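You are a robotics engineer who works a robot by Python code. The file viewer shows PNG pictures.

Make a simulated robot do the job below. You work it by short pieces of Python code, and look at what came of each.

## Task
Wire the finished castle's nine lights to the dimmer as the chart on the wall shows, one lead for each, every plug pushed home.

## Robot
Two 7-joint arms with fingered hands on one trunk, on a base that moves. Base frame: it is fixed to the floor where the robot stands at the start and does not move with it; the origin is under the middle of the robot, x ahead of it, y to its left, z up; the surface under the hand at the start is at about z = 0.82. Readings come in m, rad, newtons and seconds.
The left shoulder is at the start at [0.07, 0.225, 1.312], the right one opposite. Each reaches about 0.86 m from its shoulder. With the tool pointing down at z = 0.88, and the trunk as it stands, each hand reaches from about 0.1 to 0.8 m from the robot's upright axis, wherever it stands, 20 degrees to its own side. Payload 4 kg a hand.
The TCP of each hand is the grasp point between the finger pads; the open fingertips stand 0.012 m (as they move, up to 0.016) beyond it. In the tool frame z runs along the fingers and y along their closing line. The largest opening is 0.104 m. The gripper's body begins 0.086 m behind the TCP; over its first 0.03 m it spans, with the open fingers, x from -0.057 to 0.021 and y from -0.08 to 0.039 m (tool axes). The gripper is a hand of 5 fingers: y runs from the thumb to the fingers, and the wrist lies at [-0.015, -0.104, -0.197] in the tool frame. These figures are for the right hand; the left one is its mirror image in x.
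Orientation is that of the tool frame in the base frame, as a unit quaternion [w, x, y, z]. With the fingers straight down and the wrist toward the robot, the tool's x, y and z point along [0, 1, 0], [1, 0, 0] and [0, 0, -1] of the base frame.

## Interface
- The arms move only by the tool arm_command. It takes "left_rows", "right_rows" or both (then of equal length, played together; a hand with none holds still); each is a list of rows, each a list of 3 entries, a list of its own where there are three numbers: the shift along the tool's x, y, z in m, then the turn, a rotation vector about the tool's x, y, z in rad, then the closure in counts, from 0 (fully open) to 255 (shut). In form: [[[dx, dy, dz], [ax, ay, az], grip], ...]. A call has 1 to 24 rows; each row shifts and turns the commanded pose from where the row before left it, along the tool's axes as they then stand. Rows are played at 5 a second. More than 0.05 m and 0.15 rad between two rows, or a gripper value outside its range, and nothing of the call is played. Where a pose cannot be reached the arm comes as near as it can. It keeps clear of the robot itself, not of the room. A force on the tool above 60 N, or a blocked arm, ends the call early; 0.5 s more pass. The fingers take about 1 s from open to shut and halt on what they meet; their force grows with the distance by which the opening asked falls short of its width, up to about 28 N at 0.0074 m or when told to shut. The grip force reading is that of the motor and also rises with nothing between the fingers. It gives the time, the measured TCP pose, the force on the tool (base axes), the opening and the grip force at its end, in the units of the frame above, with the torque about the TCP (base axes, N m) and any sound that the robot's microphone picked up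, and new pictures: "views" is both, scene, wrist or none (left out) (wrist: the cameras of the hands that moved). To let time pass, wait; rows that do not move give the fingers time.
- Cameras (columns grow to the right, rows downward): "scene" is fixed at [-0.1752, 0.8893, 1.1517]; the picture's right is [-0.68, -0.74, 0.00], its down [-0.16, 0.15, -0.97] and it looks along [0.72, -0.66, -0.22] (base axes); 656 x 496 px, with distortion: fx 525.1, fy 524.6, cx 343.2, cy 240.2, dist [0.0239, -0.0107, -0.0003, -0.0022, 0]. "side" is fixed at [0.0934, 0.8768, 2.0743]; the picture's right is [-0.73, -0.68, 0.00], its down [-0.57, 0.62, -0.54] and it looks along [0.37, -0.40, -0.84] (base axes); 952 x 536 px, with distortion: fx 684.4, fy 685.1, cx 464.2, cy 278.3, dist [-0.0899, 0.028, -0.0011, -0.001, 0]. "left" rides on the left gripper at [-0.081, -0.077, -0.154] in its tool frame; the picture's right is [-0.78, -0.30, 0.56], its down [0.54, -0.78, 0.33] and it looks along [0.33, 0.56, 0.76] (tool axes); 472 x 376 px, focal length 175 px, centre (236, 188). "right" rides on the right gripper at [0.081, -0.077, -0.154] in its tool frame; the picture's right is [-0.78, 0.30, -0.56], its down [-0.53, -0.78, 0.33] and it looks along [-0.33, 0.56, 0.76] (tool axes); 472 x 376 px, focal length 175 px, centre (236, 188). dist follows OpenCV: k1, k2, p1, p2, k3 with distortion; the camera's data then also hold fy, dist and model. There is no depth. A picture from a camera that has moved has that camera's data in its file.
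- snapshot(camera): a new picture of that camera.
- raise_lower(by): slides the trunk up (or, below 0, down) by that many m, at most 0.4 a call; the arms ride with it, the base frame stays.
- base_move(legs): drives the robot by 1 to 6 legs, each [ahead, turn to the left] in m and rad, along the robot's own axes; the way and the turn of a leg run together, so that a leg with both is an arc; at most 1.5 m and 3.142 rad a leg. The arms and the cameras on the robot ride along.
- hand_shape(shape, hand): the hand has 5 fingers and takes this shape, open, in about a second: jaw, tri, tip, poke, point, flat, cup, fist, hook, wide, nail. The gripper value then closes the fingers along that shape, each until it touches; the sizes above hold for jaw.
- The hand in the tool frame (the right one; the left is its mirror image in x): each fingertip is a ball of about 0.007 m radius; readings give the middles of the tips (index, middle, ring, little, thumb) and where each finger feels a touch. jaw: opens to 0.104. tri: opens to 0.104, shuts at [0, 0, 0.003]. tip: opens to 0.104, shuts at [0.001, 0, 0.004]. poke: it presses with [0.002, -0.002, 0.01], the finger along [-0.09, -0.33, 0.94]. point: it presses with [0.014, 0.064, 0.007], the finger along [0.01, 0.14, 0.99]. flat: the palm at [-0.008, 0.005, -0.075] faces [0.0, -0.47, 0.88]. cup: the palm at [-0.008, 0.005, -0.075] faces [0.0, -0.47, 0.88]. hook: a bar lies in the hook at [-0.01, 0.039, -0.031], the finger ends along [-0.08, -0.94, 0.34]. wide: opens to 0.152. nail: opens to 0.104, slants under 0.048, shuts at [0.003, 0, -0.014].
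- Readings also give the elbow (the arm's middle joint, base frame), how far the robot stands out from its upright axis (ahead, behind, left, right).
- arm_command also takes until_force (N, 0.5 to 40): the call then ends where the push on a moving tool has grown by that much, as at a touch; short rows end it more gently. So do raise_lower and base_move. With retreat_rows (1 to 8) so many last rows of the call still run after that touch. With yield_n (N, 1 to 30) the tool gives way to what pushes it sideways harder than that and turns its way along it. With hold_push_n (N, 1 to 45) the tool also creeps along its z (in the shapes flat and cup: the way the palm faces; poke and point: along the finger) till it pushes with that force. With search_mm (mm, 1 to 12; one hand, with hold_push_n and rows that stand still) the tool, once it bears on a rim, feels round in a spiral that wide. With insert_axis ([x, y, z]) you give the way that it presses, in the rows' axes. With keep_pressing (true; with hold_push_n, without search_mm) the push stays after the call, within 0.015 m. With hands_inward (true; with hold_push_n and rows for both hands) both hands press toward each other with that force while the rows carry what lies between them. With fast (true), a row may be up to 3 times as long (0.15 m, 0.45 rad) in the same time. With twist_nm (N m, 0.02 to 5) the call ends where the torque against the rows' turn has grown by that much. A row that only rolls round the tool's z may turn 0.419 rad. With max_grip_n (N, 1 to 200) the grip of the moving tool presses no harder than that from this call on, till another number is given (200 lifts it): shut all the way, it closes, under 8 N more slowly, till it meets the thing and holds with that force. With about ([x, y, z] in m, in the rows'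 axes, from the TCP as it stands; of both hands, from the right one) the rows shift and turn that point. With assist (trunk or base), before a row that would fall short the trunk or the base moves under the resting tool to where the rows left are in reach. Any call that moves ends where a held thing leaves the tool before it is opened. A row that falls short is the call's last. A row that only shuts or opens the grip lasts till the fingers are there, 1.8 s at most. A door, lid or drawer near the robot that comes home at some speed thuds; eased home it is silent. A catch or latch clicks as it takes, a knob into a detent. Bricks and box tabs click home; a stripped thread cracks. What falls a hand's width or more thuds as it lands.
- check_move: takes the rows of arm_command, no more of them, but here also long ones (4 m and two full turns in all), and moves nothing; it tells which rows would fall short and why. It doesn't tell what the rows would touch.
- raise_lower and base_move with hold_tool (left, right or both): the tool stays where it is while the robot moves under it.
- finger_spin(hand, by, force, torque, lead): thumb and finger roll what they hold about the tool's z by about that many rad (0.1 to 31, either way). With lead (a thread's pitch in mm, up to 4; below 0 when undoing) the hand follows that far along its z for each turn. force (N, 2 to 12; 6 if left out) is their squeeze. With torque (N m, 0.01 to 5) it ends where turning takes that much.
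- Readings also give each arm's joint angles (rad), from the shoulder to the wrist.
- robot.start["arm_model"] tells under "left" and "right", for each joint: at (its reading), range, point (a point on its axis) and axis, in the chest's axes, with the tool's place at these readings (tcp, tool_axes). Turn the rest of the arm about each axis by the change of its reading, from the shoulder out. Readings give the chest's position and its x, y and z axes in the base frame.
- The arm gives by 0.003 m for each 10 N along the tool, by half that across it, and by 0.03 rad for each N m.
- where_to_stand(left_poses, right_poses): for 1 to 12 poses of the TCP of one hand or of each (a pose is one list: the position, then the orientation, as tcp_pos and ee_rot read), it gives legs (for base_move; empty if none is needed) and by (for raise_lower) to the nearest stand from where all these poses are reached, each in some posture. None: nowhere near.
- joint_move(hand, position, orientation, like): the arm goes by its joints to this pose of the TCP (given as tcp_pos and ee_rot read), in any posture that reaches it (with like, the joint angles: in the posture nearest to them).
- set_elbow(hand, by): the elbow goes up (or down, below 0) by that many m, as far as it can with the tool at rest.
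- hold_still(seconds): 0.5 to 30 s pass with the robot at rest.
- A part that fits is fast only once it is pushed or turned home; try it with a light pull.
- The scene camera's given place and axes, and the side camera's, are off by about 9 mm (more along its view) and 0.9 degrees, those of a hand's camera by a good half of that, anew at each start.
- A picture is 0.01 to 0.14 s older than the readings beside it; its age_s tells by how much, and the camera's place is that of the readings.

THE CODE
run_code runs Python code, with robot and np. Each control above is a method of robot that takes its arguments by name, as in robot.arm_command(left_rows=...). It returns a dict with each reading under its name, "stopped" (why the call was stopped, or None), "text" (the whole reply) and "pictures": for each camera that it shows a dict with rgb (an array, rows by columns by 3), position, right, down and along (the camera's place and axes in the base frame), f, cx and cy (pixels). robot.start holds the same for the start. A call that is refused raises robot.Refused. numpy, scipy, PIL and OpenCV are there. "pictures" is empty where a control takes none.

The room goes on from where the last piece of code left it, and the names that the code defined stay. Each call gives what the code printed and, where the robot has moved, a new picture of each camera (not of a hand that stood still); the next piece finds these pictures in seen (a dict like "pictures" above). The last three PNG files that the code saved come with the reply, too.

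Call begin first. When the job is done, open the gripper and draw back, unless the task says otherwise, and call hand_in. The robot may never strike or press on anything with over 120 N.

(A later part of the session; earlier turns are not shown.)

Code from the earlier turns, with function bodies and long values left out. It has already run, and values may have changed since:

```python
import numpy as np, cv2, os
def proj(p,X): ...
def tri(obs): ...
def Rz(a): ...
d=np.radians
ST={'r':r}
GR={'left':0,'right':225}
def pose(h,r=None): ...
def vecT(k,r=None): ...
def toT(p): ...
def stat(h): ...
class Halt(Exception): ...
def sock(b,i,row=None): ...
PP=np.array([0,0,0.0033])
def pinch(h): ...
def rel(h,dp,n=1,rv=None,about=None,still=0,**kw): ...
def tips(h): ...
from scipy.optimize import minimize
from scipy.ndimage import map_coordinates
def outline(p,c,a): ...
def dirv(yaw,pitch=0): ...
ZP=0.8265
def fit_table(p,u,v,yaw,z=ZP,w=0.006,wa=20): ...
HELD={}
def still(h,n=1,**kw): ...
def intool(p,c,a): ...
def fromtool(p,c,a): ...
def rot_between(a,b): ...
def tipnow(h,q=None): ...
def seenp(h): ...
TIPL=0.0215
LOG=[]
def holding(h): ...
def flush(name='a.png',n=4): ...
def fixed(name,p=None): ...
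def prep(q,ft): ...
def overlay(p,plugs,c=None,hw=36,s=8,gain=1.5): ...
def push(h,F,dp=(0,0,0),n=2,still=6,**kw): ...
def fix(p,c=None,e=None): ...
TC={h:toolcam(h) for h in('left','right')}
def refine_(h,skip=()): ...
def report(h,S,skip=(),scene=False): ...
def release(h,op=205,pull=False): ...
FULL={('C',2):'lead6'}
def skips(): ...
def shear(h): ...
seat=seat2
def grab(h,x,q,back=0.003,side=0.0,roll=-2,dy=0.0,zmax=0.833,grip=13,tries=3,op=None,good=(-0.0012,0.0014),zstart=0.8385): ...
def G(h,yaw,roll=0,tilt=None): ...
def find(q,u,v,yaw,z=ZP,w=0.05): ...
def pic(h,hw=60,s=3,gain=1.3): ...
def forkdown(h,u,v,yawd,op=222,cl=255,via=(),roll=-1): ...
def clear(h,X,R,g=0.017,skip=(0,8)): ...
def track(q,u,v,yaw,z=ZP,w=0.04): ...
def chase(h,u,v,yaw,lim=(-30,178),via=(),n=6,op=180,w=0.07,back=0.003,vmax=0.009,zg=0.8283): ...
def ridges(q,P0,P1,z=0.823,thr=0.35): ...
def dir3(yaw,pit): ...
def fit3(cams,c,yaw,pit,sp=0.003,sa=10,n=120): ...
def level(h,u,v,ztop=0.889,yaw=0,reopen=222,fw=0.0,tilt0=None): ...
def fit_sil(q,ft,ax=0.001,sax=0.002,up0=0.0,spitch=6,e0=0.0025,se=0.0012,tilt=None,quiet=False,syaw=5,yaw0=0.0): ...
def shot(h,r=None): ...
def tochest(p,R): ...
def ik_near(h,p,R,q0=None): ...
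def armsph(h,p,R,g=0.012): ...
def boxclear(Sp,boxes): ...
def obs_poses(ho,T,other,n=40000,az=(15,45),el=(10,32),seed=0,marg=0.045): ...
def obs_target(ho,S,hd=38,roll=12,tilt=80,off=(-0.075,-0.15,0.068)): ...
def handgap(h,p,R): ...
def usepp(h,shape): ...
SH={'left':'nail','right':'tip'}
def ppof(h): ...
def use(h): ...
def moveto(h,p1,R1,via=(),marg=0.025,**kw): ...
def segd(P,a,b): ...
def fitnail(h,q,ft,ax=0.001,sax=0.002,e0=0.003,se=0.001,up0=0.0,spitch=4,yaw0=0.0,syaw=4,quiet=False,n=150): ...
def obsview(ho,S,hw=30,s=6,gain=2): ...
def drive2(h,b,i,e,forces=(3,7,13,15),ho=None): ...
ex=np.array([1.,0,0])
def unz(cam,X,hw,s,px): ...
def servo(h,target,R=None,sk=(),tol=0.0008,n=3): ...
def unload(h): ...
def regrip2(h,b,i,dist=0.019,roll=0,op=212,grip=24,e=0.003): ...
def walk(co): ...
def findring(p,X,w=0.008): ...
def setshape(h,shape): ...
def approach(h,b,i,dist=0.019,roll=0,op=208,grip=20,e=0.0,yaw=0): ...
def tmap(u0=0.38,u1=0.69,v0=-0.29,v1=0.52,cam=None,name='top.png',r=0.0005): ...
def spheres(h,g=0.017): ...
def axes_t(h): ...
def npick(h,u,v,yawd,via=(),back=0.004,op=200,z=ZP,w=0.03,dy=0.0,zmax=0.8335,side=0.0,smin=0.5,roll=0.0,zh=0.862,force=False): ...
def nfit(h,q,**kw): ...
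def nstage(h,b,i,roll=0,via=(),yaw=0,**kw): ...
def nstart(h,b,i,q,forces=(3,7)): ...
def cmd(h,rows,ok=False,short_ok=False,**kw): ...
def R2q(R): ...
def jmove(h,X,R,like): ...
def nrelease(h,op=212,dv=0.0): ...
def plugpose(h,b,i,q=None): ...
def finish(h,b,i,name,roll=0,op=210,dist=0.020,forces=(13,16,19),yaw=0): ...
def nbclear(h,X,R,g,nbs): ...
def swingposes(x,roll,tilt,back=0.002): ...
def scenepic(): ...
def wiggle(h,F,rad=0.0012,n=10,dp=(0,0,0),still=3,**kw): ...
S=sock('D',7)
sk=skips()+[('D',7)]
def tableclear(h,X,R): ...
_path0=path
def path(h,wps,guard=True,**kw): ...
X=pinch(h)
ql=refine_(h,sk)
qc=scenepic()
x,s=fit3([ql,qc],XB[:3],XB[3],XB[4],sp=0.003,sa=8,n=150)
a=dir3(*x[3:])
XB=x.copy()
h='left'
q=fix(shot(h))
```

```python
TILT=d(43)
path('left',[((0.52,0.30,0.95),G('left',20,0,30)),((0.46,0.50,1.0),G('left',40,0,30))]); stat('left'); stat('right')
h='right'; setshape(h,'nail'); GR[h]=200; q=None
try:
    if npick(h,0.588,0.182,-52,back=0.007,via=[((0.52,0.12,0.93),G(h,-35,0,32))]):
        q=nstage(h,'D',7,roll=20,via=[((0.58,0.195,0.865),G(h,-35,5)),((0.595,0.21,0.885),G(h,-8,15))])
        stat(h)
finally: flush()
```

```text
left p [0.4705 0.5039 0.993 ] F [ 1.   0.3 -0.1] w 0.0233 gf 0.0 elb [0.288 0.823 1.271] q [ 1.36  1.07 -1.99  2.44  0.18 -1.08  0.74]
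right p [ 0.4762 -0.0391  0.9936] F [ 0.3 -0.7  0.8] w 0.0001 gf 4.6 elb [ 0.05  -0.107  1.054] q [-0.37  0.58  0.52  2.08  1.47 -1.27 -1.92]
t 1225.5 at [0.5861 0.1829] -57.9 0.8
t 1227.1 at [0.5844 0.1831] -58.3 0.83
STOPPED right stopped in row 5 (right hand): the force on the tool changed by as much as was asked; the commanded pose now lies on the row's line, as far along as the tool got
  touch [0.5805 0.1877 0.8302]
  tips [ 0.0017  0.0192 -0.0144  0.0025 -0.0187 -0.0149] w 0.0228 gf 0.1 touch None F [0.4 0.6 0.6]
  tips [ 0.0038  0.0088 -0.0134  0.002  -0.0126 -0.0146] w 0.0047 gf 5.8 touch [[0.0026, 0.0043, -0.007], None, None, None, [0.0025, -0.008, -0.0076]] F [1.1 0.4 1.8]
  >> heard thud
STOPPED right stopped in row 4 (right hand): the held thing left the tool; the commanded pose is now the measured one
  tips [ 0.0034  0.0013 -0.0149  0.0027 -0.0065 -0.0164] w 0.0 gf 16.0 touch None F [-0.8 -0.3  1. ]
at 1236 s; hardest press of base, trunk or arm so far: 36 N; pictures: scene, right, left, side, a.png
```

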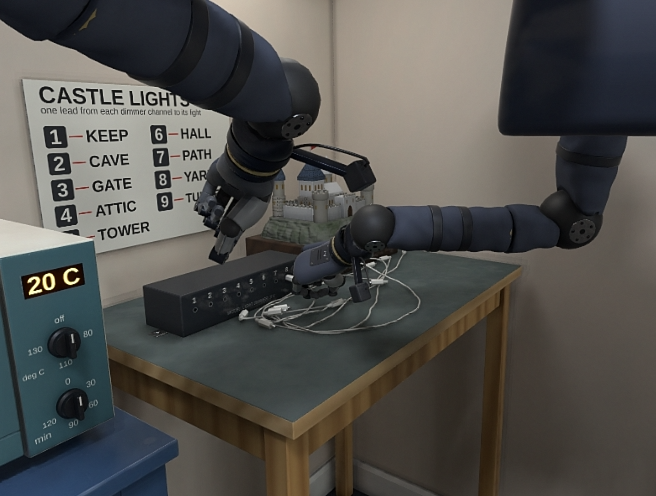

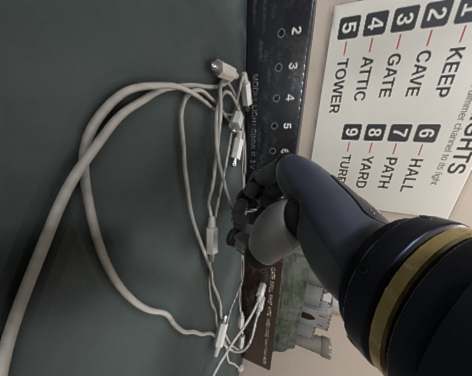

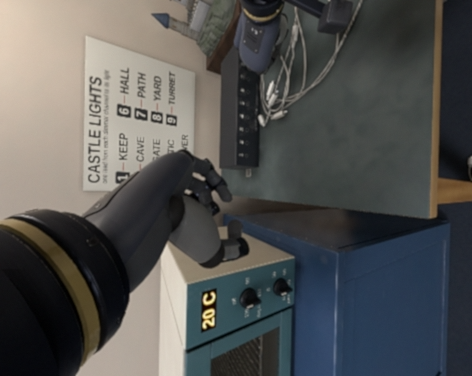

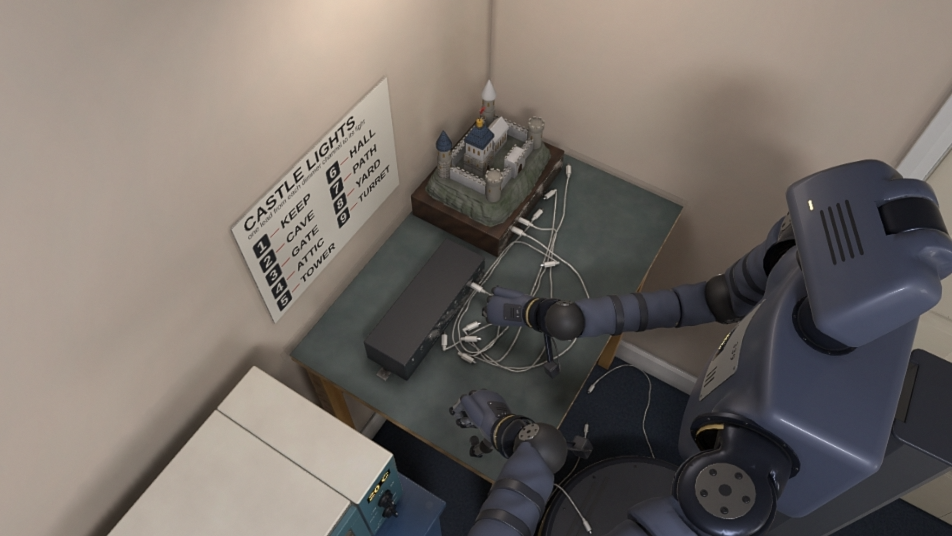

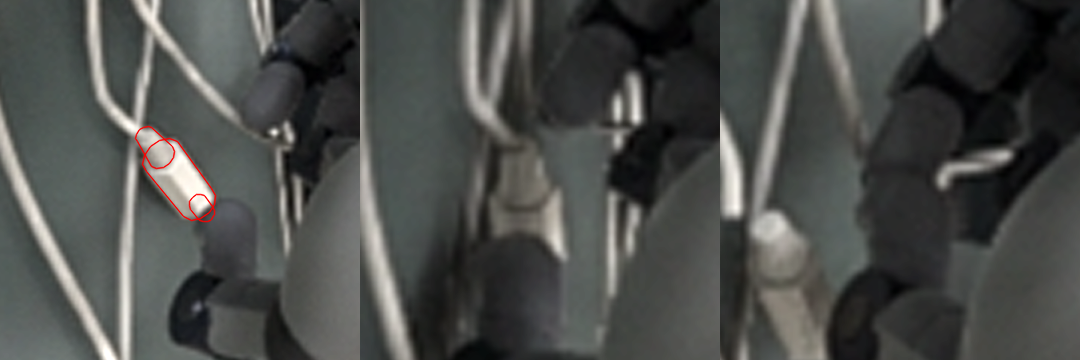

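```python
h='right'; GR[h]=200
path(h,[(pinch(h)+[-0.005,0,0.02],None),((0.56,0.19,0.89),G(h,-50,0,22))],tail=2,views='wrist'); q=fix(shot(h)); tmap(0.46,0.68,0.06,0.40,q,'b.png',0.0003); stat(h)
```

```text
right p [0.5654 0.184  0.8794] F [ 0.4 -0.1  0. ] w 0.023 gf 0.0 elb [ 0.202 -0.022  1.01 ] q [ 0.17  0.37 -0.57  1.88  0.1  -1.14 -0.13]
at 1243 s; hardest press of base, trunk or arm so far: 36 N; pictures: scene, right, side, b.png
```

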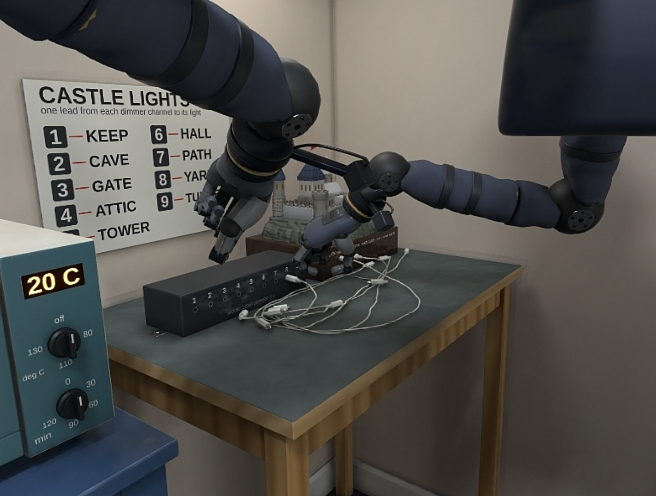

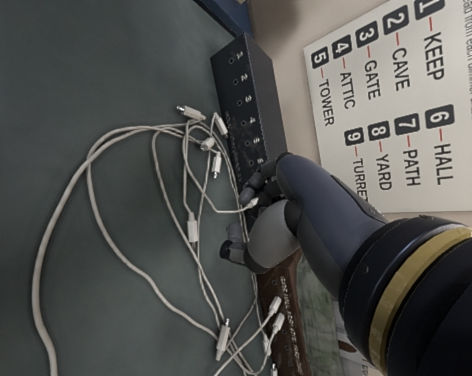

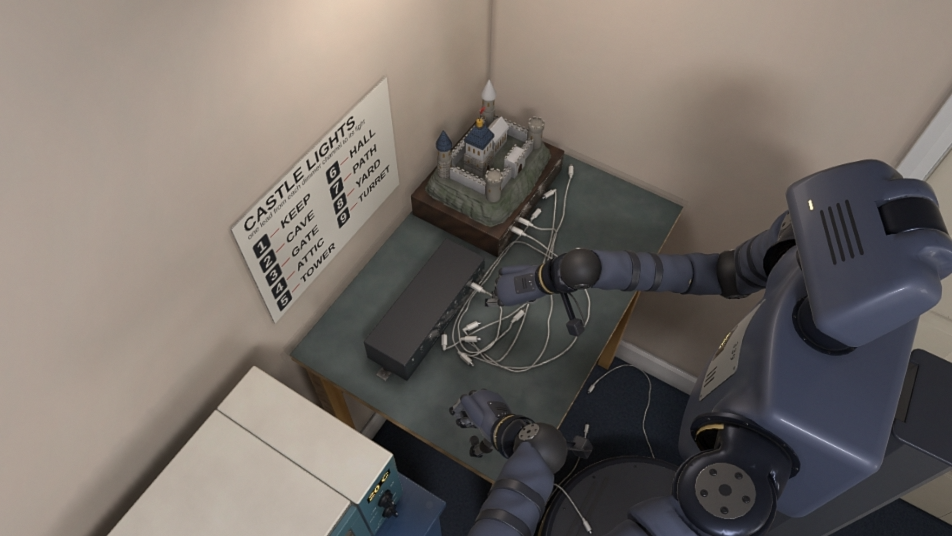

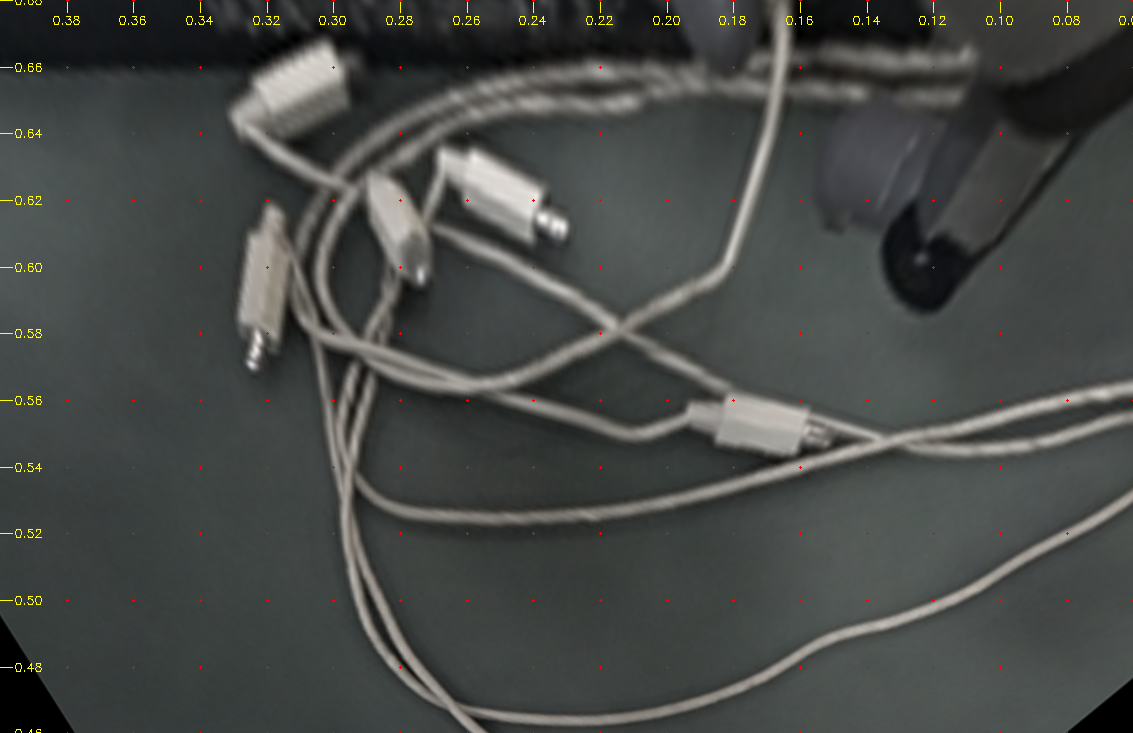

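```python
def white(p):
    if 'W' not in p:
        im=p['rgb'].astype(np.float32); w=np.minimum(im[...,0],im[...,1]*1.15)+0.8*np.clip(im[...,0]-im[...,2],-15,10)
        p['W']=cv2.GaussianBlur(np.log(np.clip(w,14,255)),(0,0),0.6)
    return p['W']
def fitgrip(h,q,ft,ax=0.001,sax=0.002,e0=0.003,se=0.001,up0=0.0,spitch=4,yaw0=0.0,syaw=4,quiet=False,n=200):
    if SH[h]=='nail': return fitnail(h,q,ft,ax,sax,e0,se,up0,spitch,yaw0,syaw,quiet)
    tc=dict(TC[h]); tc['rgb']=q['rgb']; ft=np.array(ft); sgn=1 if h=='left' else -1; W=white(tc)
    mid=0.5*(ft[0]+ft[4]); mid=np.array([0.6*mid[0],0.85*mid[1],0.0035]); prep(q,ft); poly=q['sil'][2].astype(np.float32); x0,y0=q['sil'][3]
    M=np.array([[np.clip((-cv2.pointPolygonTest(poly,(float(a_),float(b_)),True)-0.3)/1.5,0,1) for a_ in range(x0-6,x0+42)] for b_ in range(y0-6,y0+42)])
    def mk(x):
        t=TILT-d(up0+x[4]*spitch); yw=d(yaw0+syaw*x[3]); a0=np.array([sgn*np.cos(t),0,np.sin(t)]); dn=np.array([-sgn*np.sin(t),0,np.cos(t)])
        a=a0*np.cos(yw)+np.array([0,1,0])*np.sin(yw); return mid+a*(ax+sax*x[0])+np.array([0,1,0])*0.0007*x[1]+dn*(e0+se*x[2]),a
    def f(x,o=1.0):
        c,a=mk(x); pts,nn,l=outline(tc,c,a); m=map_coordinates(M,[pts[:,1]-y0+6,pts[:,0]-x0+6],order=1,mode='nearest')
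        s=lambda p: map_coordinates(W,[p[:,1],p[:,0]],order=1,mode='nearest')
        return -((np.tanh((s(pts-nn*o)-s(pts+nn*o))/0.45)-0.25)*l*m).sum()+0.5*(x@x)
    rng=np.random.default_rng(0); X=np.r_[np.zeros((1,5)),rng.normal(size=(n,5))*1.1]; sc=[f(x,1.5) for x in X]; best=[]
    for i in np.argsort(sc)[:3]:
        s=minimize(f,X[i],method='Nelder-Mead',options=dict(initial_simplex=X[i]+np.r_[np.zeros((1,5)),np.eye(5)*0.5],xatol=0.03,fatol=0.02,maxfev=200)); best.append((s.fun,s.x))
    fv,x=min(best,key=lambda b:b[0]); ST['fit']=(ax+sax*x[0],e0+se*x[2],yaw0+syaw*x[3],up0+x[4]*spitch,-fv)
    if not quiet: print('  tipfit: ax %.1f e %.1f yaw %.1f noseup %.1f score %.1f'%(ST['fit'][0]*1000,ST['fit'][1]*1000,*ST['fit'][2:]))
    return mk(x)
SEATS=[]
def seatavg(h):
    e=seat(h)
    if e is not None: SEATS.append(e)
    return float(np.mean(SEATS[-2:])) if SEATS else 0.0
def nfit(h,q,**kw):
    k=dict(ax=ST['ax']-0.001,sax=0.0015,e0=0.0028,se=0.001,spitch=3,syaw=3,yaw0=ST.get('yaw0',0)) if SH[h]=='nail' else dict(ax=ST['ax'],sax=0.0015,e0=1.4*seatavg(h),se=0.0008,spitch=7,syaw=4,yaw0=ST.get('yaw0',0))
    k.update(kw); HELD[h]=fitgrip(h,q,ST['r'][h+'_fingertips'],**k); LOG.append(overlay(q,[fromtool(q,*HELD[h])],c=proj(TC[h],PP),hw=20,s=9,gain=2))
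def loc(h,u,v,yawd,via=(),z=ZP,w=0.03,dy=0.0,smin=0.5,zh=0.862):
    use(h); x=np.array([u,v,d(yawd)])
    for k,zz in enumerate((zh,0.848,0.848,0.848)):
        path(h,list(via)+[(np.r_[x[:2],zz]-dirv(x[2])*0.005,G(h,np.degrees(x[2])+dy,0,32))],tail=1,views='wrist'); via=()
        q=fix(shot(h)); x2,s=track(q,*x,z=z,w=w) if k==0 else fit_table(q,*x,z=z,w=0.005,wa=12)
        print('t',ST['r']['clock'],'at',x2[:2],round(np.degrees(x2[2]),1),round(s,2))
        if s<smin or abs(x2[2]-d(yawd))>d(45):
            LOG.append(overlay(q,[(np.r_[x2[:2],z],dirv(x2[2]))],hw=45,s=4)); print('NOT FOUND'); return None,q
        mv=np.linalg.norm(x2[:2]-x[:2]); x=x2
        if k>0 and mv<0.004: break
    LOG.append(overlay(q,[(np.r_[x[:2],z],dirv(x[2]))],hw=45,s=4)); return x,q
def tpick(h,u,v,yawd,via=(),op=204,back=0.003,side=0.0,dy=0.0,z=ZP,w=0.03,smin=0.5,zh=0.862,force=False,**kw):
    GR[h]=op; x,q=loc(h,u,v,yawd,via,z,w,dy,smin,zh)
    if x is None: return False
    c=clear(h,np.r_[x[:2],0.8284]-dirv(x[2])*back,G(h,np.degrees(x[2])+dy,-2),0.017)
    if c[0]<-0.001 and not force: print('NO ROOM',c); return False
    SEATS.clear(); ST['ax']=back; ST['yaw0']=-dy*0.6*(-1 if h=='left' else 1); kw.setdefault('grip',11); kw.setdefault('good',(-0.001,0.0016))
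    ok=grab(h,x,q,back=back,side=side,dy=d(dy),op=max(op,204),**kw); seatavg(h); return ok
def home(h,b,i,q,name,grip=24):
    S=sock(b,i); sk=skips()+[(b,i)]; e=tipnow(h,q)-S
    for k in range(2):
        rel(h,(max(-0.002-e[0],0.0002),-e[1]*0.9,-e[2]*0.9),n=1,still=1,views='wrist'); q=refine_(h,sk); e=tipnow(h,q)-S; print('  pre',np.round(e*1000,1))
        if np.hypot(e[1],e[2])<0.0012: break
    f0=ST['fit']
    for F in (3,6,10,16,20):
        dp=np.array([0,-e[1]*0.7,-e[2]*0.7]); dp=dp if np.linalg.norm(dp)>0.0005 else np.zeros(3)
        if F==3: r=push(h,F,dp,n=1,still=7)
        elif F==6: r=wiggle(h,F,0.001,8,dp,still=2)
        else: r=push(h,F,dp,n=1,still=7,max_grip_n=grip)
        if not holding(h): print('LOST'); return False,q
        q=refine_(h,sk); e0=tipnow(h,q)-S
        if 'snap' in str(r.get('heard')): FULL[(b,i)]=name; return True,q
        f=ST['fit']; nfit(h,q,ax=f[0]-0.0005,sax=0.002,up0=f[3],spitch=5,yaw0=f[2],syaw=5,**({'e0':f[1]} if SH[h]=='nail' else {})); c,a=fromtool(q,*HELD[h]); tp=c+a*TIPL-S
        print('t',ST['r']['clock'],'F',F,'rigid',np.round(e0*1000,1),'refit tip',np.round(tp*1000,1),'centre',np.round((c-S)*1000,1),'pinch %.1f'%((q['tp']+q['tR']@PP-S)[0]*1000))
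        e=c-S if tp[0]>0.0025 else tp
        if F==6 and tp[0]<0.003: print('NOT IN'); return False,q
        if abs(shear(h))>0.009 or (SH[h]=='tip' and abs(seat(h))>0.004): print('SHIFTED'); return False,q
        if (q['tp']+q['tR']@PP-S)[0]>-0.0095: print('FINGERS AT FACE'); return False,q
    return False,q
TILT=d(48); h='right'; q=None
try:
    setshape(h,'tip')
    if tpick(h,0.552,0.171,-99,op=190,side=-0.003,via=[((0.55,0.18,0.885),G(h,-80,0,30))]):
        X=pinch(h); q=nstage(h,'D',7,roll=10,via=[(X+[0,0,0.012],None,0.006),((0.555,0.19,0.875),G(h,-60,3)),((0.585,0.21,0.885),G(h,-15,8))])
        if q is not None and ST['fit'][4]>10:
            sn,q=home(h,'D',7,q,'lead2')
            if sn: release(h); plugpose(h,'D',7)
finally: flush()
```

```text
t 1251.6 at [0.5446 0.1774] -89.7 0.81
t 1253.5 at [0.5446 0.1759] -86.9 0.74
STOPPED right stopped in row 6 (right hand): the force on the tool changed by as much as was asked; the commanded pose now lies on the row's line, as far along as the tool got
  touch [0.5416 0.1792 0.8296]
  tips [-0.0005  0.0204  0.0042 -0.0002 -0.021   0.003 ] w 0.0276 gf 0.1 touch None F [0.1 0.5 0.1]
  tips [ 0.0067  0.0093  0.0048 -0.0025 -0.0085  0.0033] w 0.0007 gf 10.8 touch [[0.0062, 0.0073, 0.0076], None, None, None, [0.0011, -0.0059, 0.004]] F [ 2.4 -3.8 10.8]
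  seat 2.3 gap 17.8
  tips [ 0.0002  0.0094  0.0053 -0.0015 -0.0108  0.0035] w 0.0019 gf 11.1 touch [[0.0012, 0.0069, 0.005], None, None, None, [0.0003, -0.0054, 0.004]] F [ 1.5 -0.6  3.6]
  seat 1.1 gap 20.2
  tips [ 0.0019  0.0088  0.005  -0.0015 -0.0108  0.0035] w 0.0015 gf 5.0 touch [[0.002, 0.0051, 0.006], None, None, None, [0.0007, -0.0055, 0.0051]] F [ 1.2  0.3 -0.2]
rings [('D', 9)] shift mm [ 0.  -1.2 -0. ] res 0.05
  tipfit: ax 1.7 e 2.4 yaw -3.0 noseup 8.2 score 20.1
t 1271.4 tip-sock [-11.6  -0.3   2.2]
rings [('D', 9)] shift mm [ 0.  -0.7 -0. ] res 0.04
  tipfit: ax 2.1 e 3.1 yaw -2.4 noseup 3.3 score 20.2
t 1273.4 tip-sock [-3.8  0.1 -2.7] axis [ 0.997 -0.003 -0.08 ]
  tips [ 0.0019  0.0088  0.005  -0.0005 -0.0111  0.0034] w 0.0003 gf 4.9 touch [[0.0022, 0.0047, 0.0056], None, None, None, [0.0017, -0.006, 0.0055]] F [-0.9  0.5  0.3]
  pre [-2.9 -1.  -1. ]
STOPPED right stopped in row 2 (right hand): the held thing left the tool; the commanded pose is now the measured one
right p [0.6358 0.2123 0.8699] F [-0.5 -0.  -0.2] w 0.0001 gf 7.1 elb [ 0.351 -0.1    1.158] q [ 0.94  0.68 -1.52  1.57  0.8  -0.48 -0.75]
Traceback (most recent call last):
  File "code140", line 53, in home
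    rel(h,(max(-0.002-e[0],0.0002),-e[1]*0.9,-e[2]*0.9),n=1,still=1,views='wrist'); q=refine_(h,sk); e=tipnow(h,q)-S; print('  pre',np.round(e*1000,1))
    ~~~^^^^^^^^^^^^^^^^^^^^^^^^^^^^^^^^^^^^^^^^^^^^^^^^^^^^^^^^^^^^^^^^^^^^^^^^^^^
  File "code20", line 14, in rel
    return cmd(h,rows,**kw)
  File "code129", line 2, in cmd
    r=_cmd0(h,rows,ok=ok,**kw)
  File "code10", line 10, in cmd
    if not ok: stat(h); raise Halt(r['stopped'])
                        ^^^^^^^^^^^^^^^^^^^^^^^^
Halt: stopped in row 2 (right hand): the held thing left the tool; the commanded pose is now the measured one
at 1278 s; hardest press of base, trunk or arm so far: 36 N; pictures: scene, right, side, a.png
```

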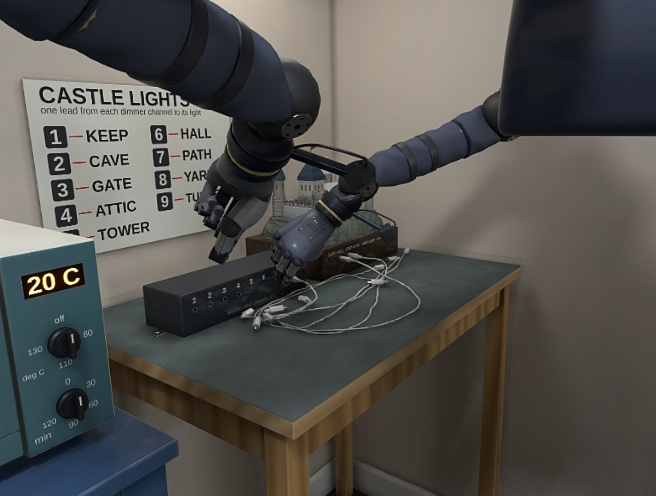

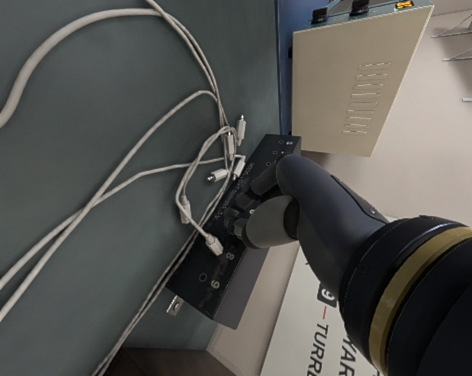

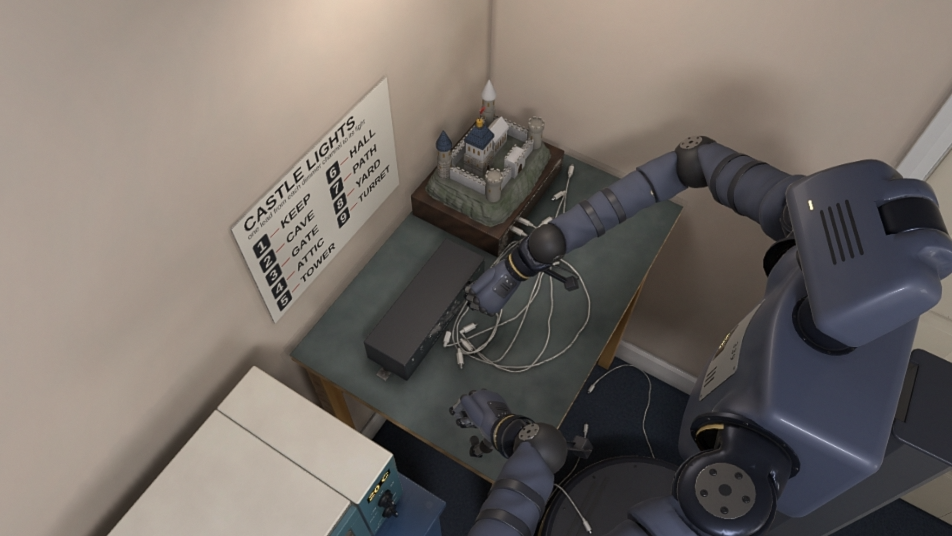

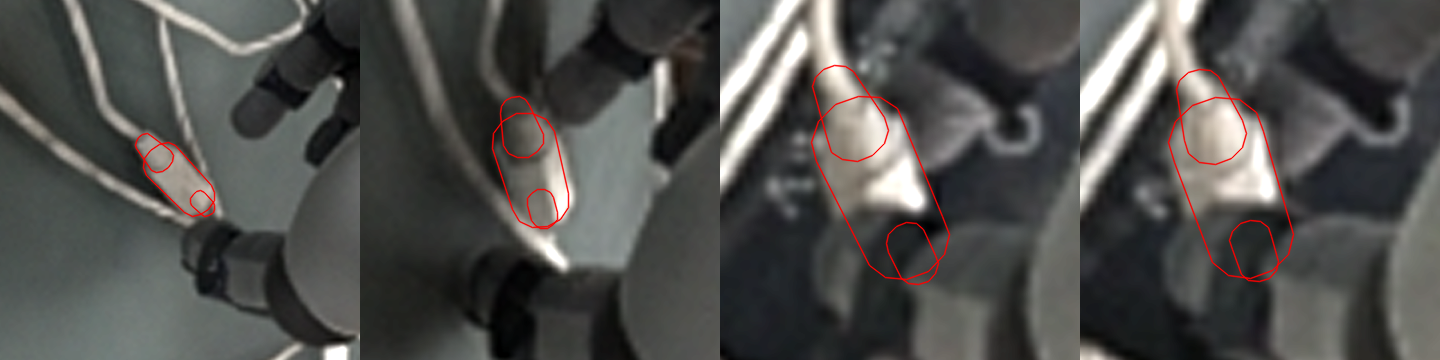

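```python
h='right'; GR[h]=204
path(h,[(pinch(h)+[-0.015,0,0.015],None),((0.565,0.21,0.895),G(h,-45,0,22))],tail=2,views='wrist'); q=fix(shot(h)); tmap(0.48,0.68,0.10,0.40,q,'b.png',0.0003);
```

```text
at 1285 s; hardest press of base, trunk or arm so far: 36 N; pictures: scene, right, side, b.png
```

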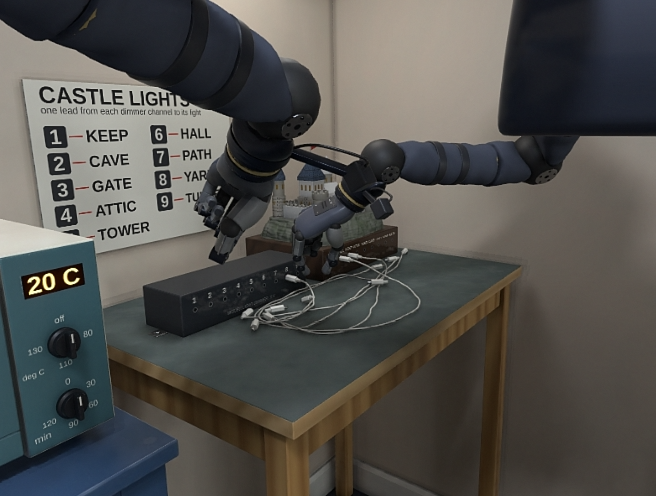

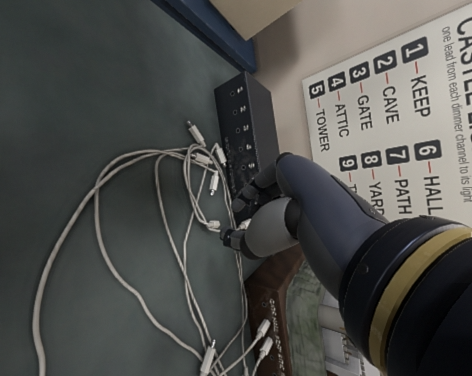

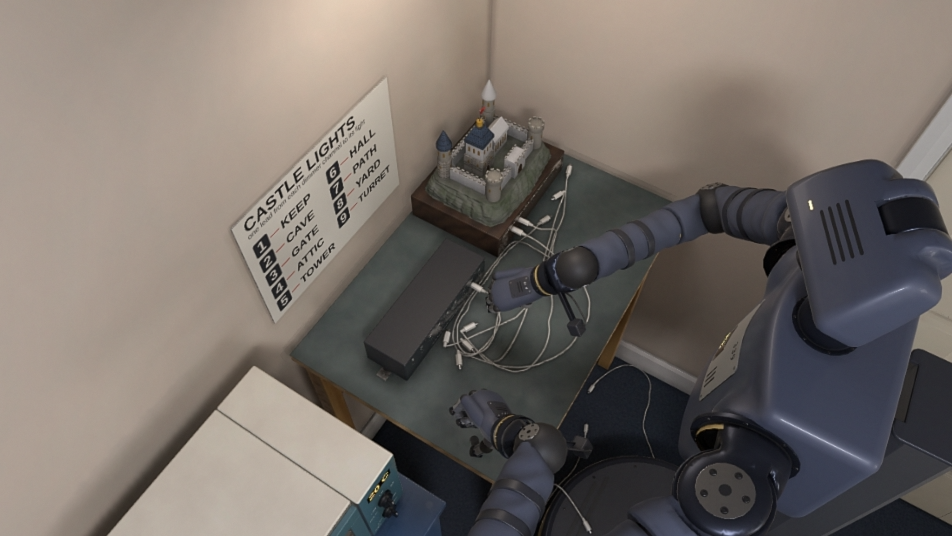

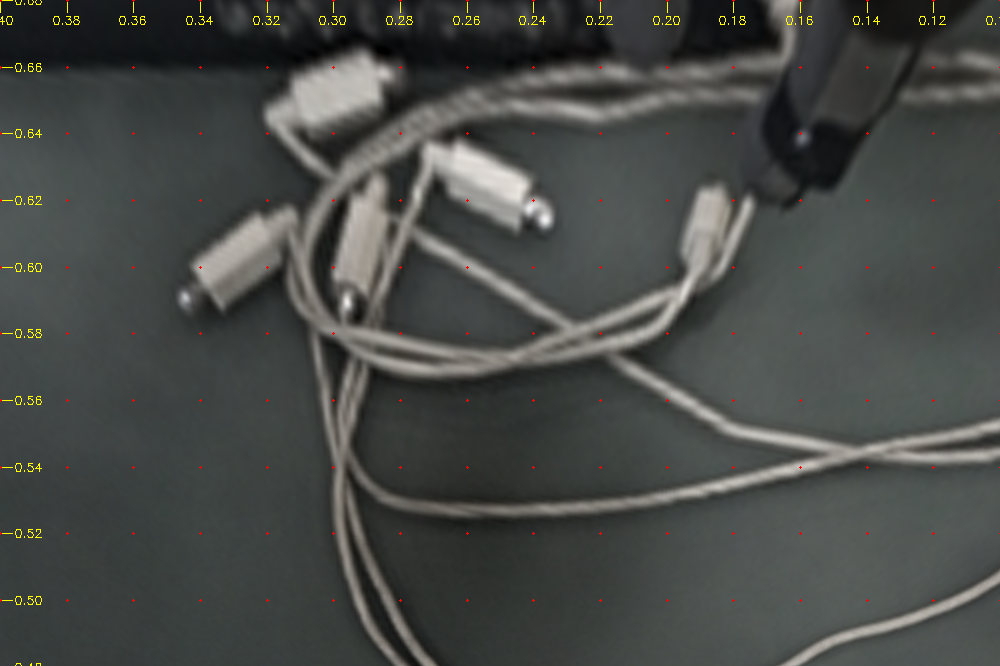

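```python
qr=seenp('right'); qc=fixed('scene'); P,rs_=tri([(qr,(214,225)),(qc,(307,298))]); print(P,rs_)
x,s=fit3([qr,qc],P,d(-12),d(-30),sp=0.004,sa=18,n=400); a=dir3(*x[3:]); print(x[:3],np.degrees(x[3:]),s)
for cam in (qr,qc): LOG.append(overlay(cam,[(x[:3],a)],hw=24,s=7.5,gain=1.5))
flush(); XB=x.copy()
```

```text
[0.604  0.1887 0.8306] [array([ 0., -0.]), array([0.1, 0.1])]
[0.603  0.1901 0.8311] [ -9.8803 -20.9168] 0.640476637733627
at 1285 s; hardest press of base, trunk or arm so far: 36 N; pictures: a.png
```

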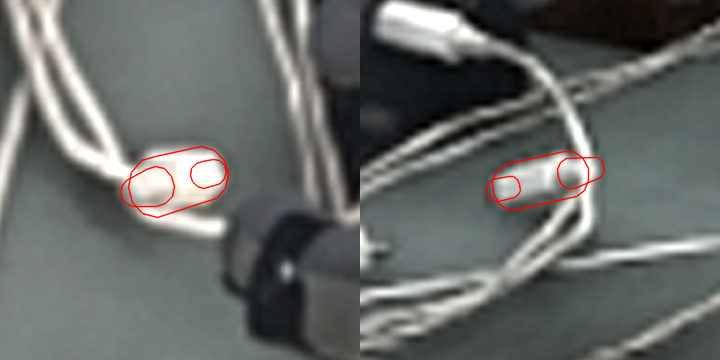

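```python
def width(h): return ST['r'][h+'_grip_width']
def reseat(h,v,u=0.683,ztop=0.889,yaw=0,via=(),F=6,tilt0=58):
    use(h); R0=G(h,yaw,-1,tilt0)
    path(h,list(via)+[((u-0.02,v,ztop+0.026),R0),((u,v,ztop+0.018),R0,0.012)],guard=False)
    if not holding(h): print('LOST'); return False
    path(h,[((u,v,ztop+0.002),None,0.004)],until_force=F,ok=True); print('  pressed',pinch(h)); tips(h)
    z=min(pinch(h)[2]-0.001,ztop+0.0075); path(h,[((u,v,z),G(h,yaw,-1))],astep=0.09,tail=1,ok=True,views='wrist'); print('  flat',pinch(h)); tips(h); pic(h,22,8,1.8); SEATS.clear(); print('  seat',seatavg(h))
    return holding(h)
def offtop(h,b,i,roll,ztop=0.889):
    X=pinch(h); S=sock(b,i); return [(X+[-0.002,0,0.01],None,0.006),((0.635,X[1],ztop+0.018),G(h,0,roll*0.5))]
def plugin(h,b,i,name,roll,via,**kw):
    q=nstage(h,b,i,roll=roll,via=via,**kw)
    if q is None or ST['fit'][4]<10: return False
    sn,q=home(h,b,i,q,name)
    if sn: release(h); plugpose(h,b,i)
    return sn
h='right'; use(h); TILT=d(48); GR[h]=206; x=XB; a=dir3(*x[3:]); R=rot_between(ex,dir3(0,x[4])); R=Rz(x[3])@R@G(h,0,0); X=x[:3]-a*0.003; sk=skips()
try:
    path(h,[(X+[-0.004,0.016,0.028],R)],tail=1,views='wrist'); q=refine_(h,sk); qc=scenepic()
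    x,s=fit3([q,qc],XB[:3],XB[3],XB[4],sp=0.002,sa=7,n=80); a=dir3(*x[3:]); print(x[:3],np.degrees(x[3:]),s); LOG.append(overlay(q,[(x[:3],a)],hw=30,s=6,gain=1.5))
    if s>0.45:
        R=Rz(x[3])@rot_between(ex,dir3(0,x[4]))@G(h,0,0); X=x[:3]-a*0.003
        path(h,[(X+[-0.002,0.016,0.015],R,0.007),(X+[0,0.002,0.011],R,0.005),(X,R,0.004)],start=(q['tp'],q['tR']),tail=1,views='wrist',ok=True); tips(h); q=fix(shot(h)); LOG.append(overlay(q,[(x[:3],a)],hw=30,s=6,gain=1.5)); print(pinch(h)-X)
        GR[h]=255; still(h,4,max_grip_n=11,ok=True,views='wrist'); tips(h); SEATS.clear(); e=seatavg(h); print('seat',e); pic(h,22,8,1.8)
        a0,dn=axes_t(h); HELD[h]=(PP+a0*0.003,a0); ST['ax']=0.003; ST['yaw0']=0
        if holding(h):
            via=[(X+[0,0.008,0.012],None,0.006),((0.60,0.215,0.88),G(h,0,5))]
            if width(h)<0.005 or e>0.0012:
                if reseat(h,0.215,via=via+[((0.62,0.215,0.912),None)]): plugin(h,'D',7,'lead2',10,offtop(h,'D',7,10))
            else: plugin(h,'D',7,'lead2',10,via)
finally: flush()
```

```text
[0.6029 0.1921 0.8312] [-10.9238 -20.6326] 0.7028035014943822
  tips [ 0.0002  0.0164  0.0042  0.0005 -0.0181  0.0028] w 0.0195 gf 0.0 touch None F [0.3 0.1 1. ]
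[ 0.0003 -0.0008  0.0014]
  tips [ 0.0024  0.0107  0.0042 -0.0002 -0.0101  0.0035] w 0.0038 gf 5.4 touch [[0.002, 0.0055, 0.006], None, None, None, [0.0017, -0.0058, 0.0054]] F [ 0.1 -0.2  0.4]
seat 0.0017952502408719337
STOPPED right stopped in row 9 (right hand): the held thing left the tool; the commanded pose is now the measured one
right p [0.6002 0.2138 0.8839] F [ 0.1 -0.2 -0.3] w 0.0 gf 9.3 elb [ 0.293 -0.125  1.119] q [ 0.67  0.75 -1.3   1.77  0.36 -0.47 -0.52]
Traceback (most recent call last):
  File "code136", line 10, in path
    return _path0(h,wps,**kw)
  File "code40", line 17, in path
    r=cmd(h,rows[i:i+24],**k2)
  File "code129", line 2, in cmd
    r=_cmd0(h,rows,ok=ok,**kw)
  File "code10", line 10, in cmd
    if not ok: stat(h); raise Halt(r['stopped'])
                        ^^^^^^^^^^^^^^^^^^^^^^^^
Halt: stopped in row 9 (right hand): the held thing left the tool; the commanded pose is now the measured one
at 1301 s; hardest press of base, trunk or arm so far: 36 N; pictures: scene, right, side, a.png
```

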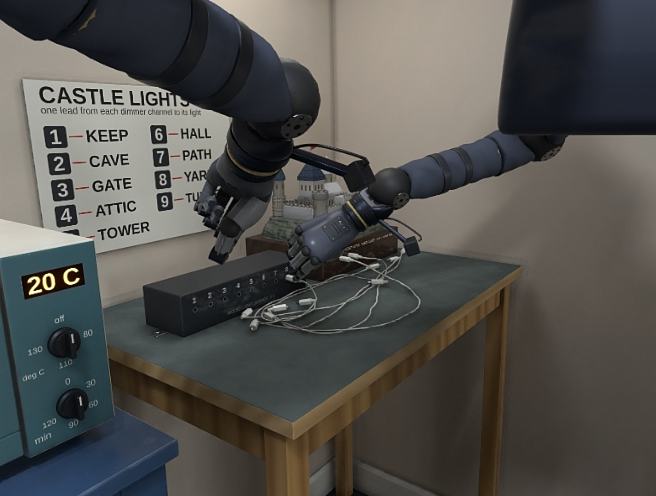

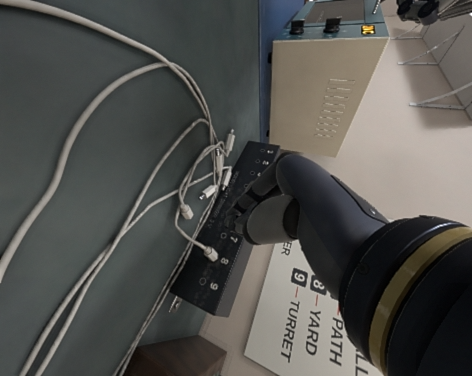

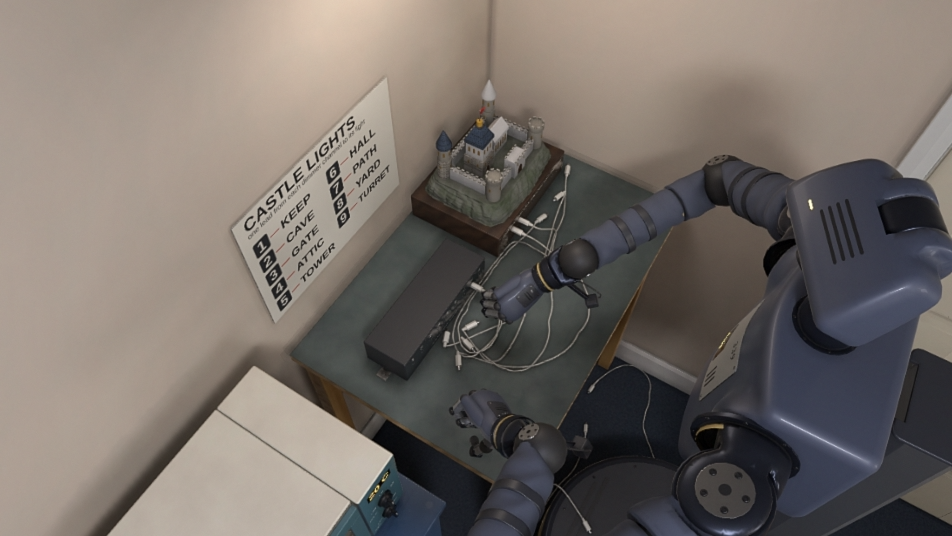

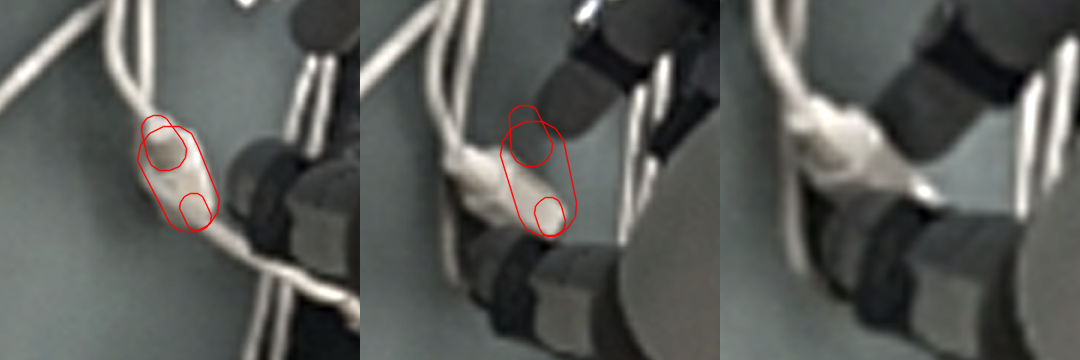

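```python
def relocate(h,u,v,yawd,wps,**kw):
    ok=tpick(h,u,v,yawd,tries=1,**kw)
    if not ok: return False
    X=pinch(h); w=wps[-1]
    path(h,[(X+[0,0,0.008],None,0.008)]+[((p[0],p[1],0.84),G(h,p[2],-2),0.02) for p in wps]+[((w[0],w[1],0.831),None,0.006)],tail=2,ok=True); ok=holding(h); print('  relocated',ok,pinch(h))
    GR[h]=200; still(h,2,ok=True); path(h,[(pinch(h)+[0,0,0.015],None,0.008),(pinch(h)+[-0.005,0,0.05],G(h,w[2],0,25))],tail=1,views='wrist'); return ok
h='right'; TILT=d(48)
try:
    relocate(h,0.598,0.195,-20,[(0.55,0.185,-35),(0.50,0.16,-45)],smin=0.4,zmax=0.835)
finally: flush()
q=fix(shot(h)); tmap(0.42,0.68,0.05,0.40,q,'b.png',0.00035);
```

```text
t 1306.7 at [0.5996 0.2029] -5.8 0.66
t 1308.6 at [0.5987 0.2035] -7.7 0.65
STOPPED right stopped in row 5 (right hand): the force on the tool changed by as much as was asked; the commanded pose now lies on the row's line, as far along as the tool got
  touch [0.5961 0.205  0.8285]
  tips [ 0.0014  0.017   0.0038 -0.0008 -0.0179  0.0034] w 0.0212 gf 0.1 touch [None, None, None, None, [0.0027, -0.0213, 0.0113]] F [-0.6  0.3  0.4]
  tips [ 0.0012  0.0109  0.0035 -0.001  -0.0108  0.0024] w 0.0084 gf 7.6 touch [[0.0016, 0.0063, 0.005], None, None, None, [0.0017, -0.0052, 0.0034]] F [-0.9  0.5  1.1]
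  seat 2.0 gap 21.7
  relocated True [0.4982 0.1608 0.8325]
at 1323 s; hardest press of base, trunk or arm so far: 36 N; pictures: scene, right, side, a.png, b.png
```

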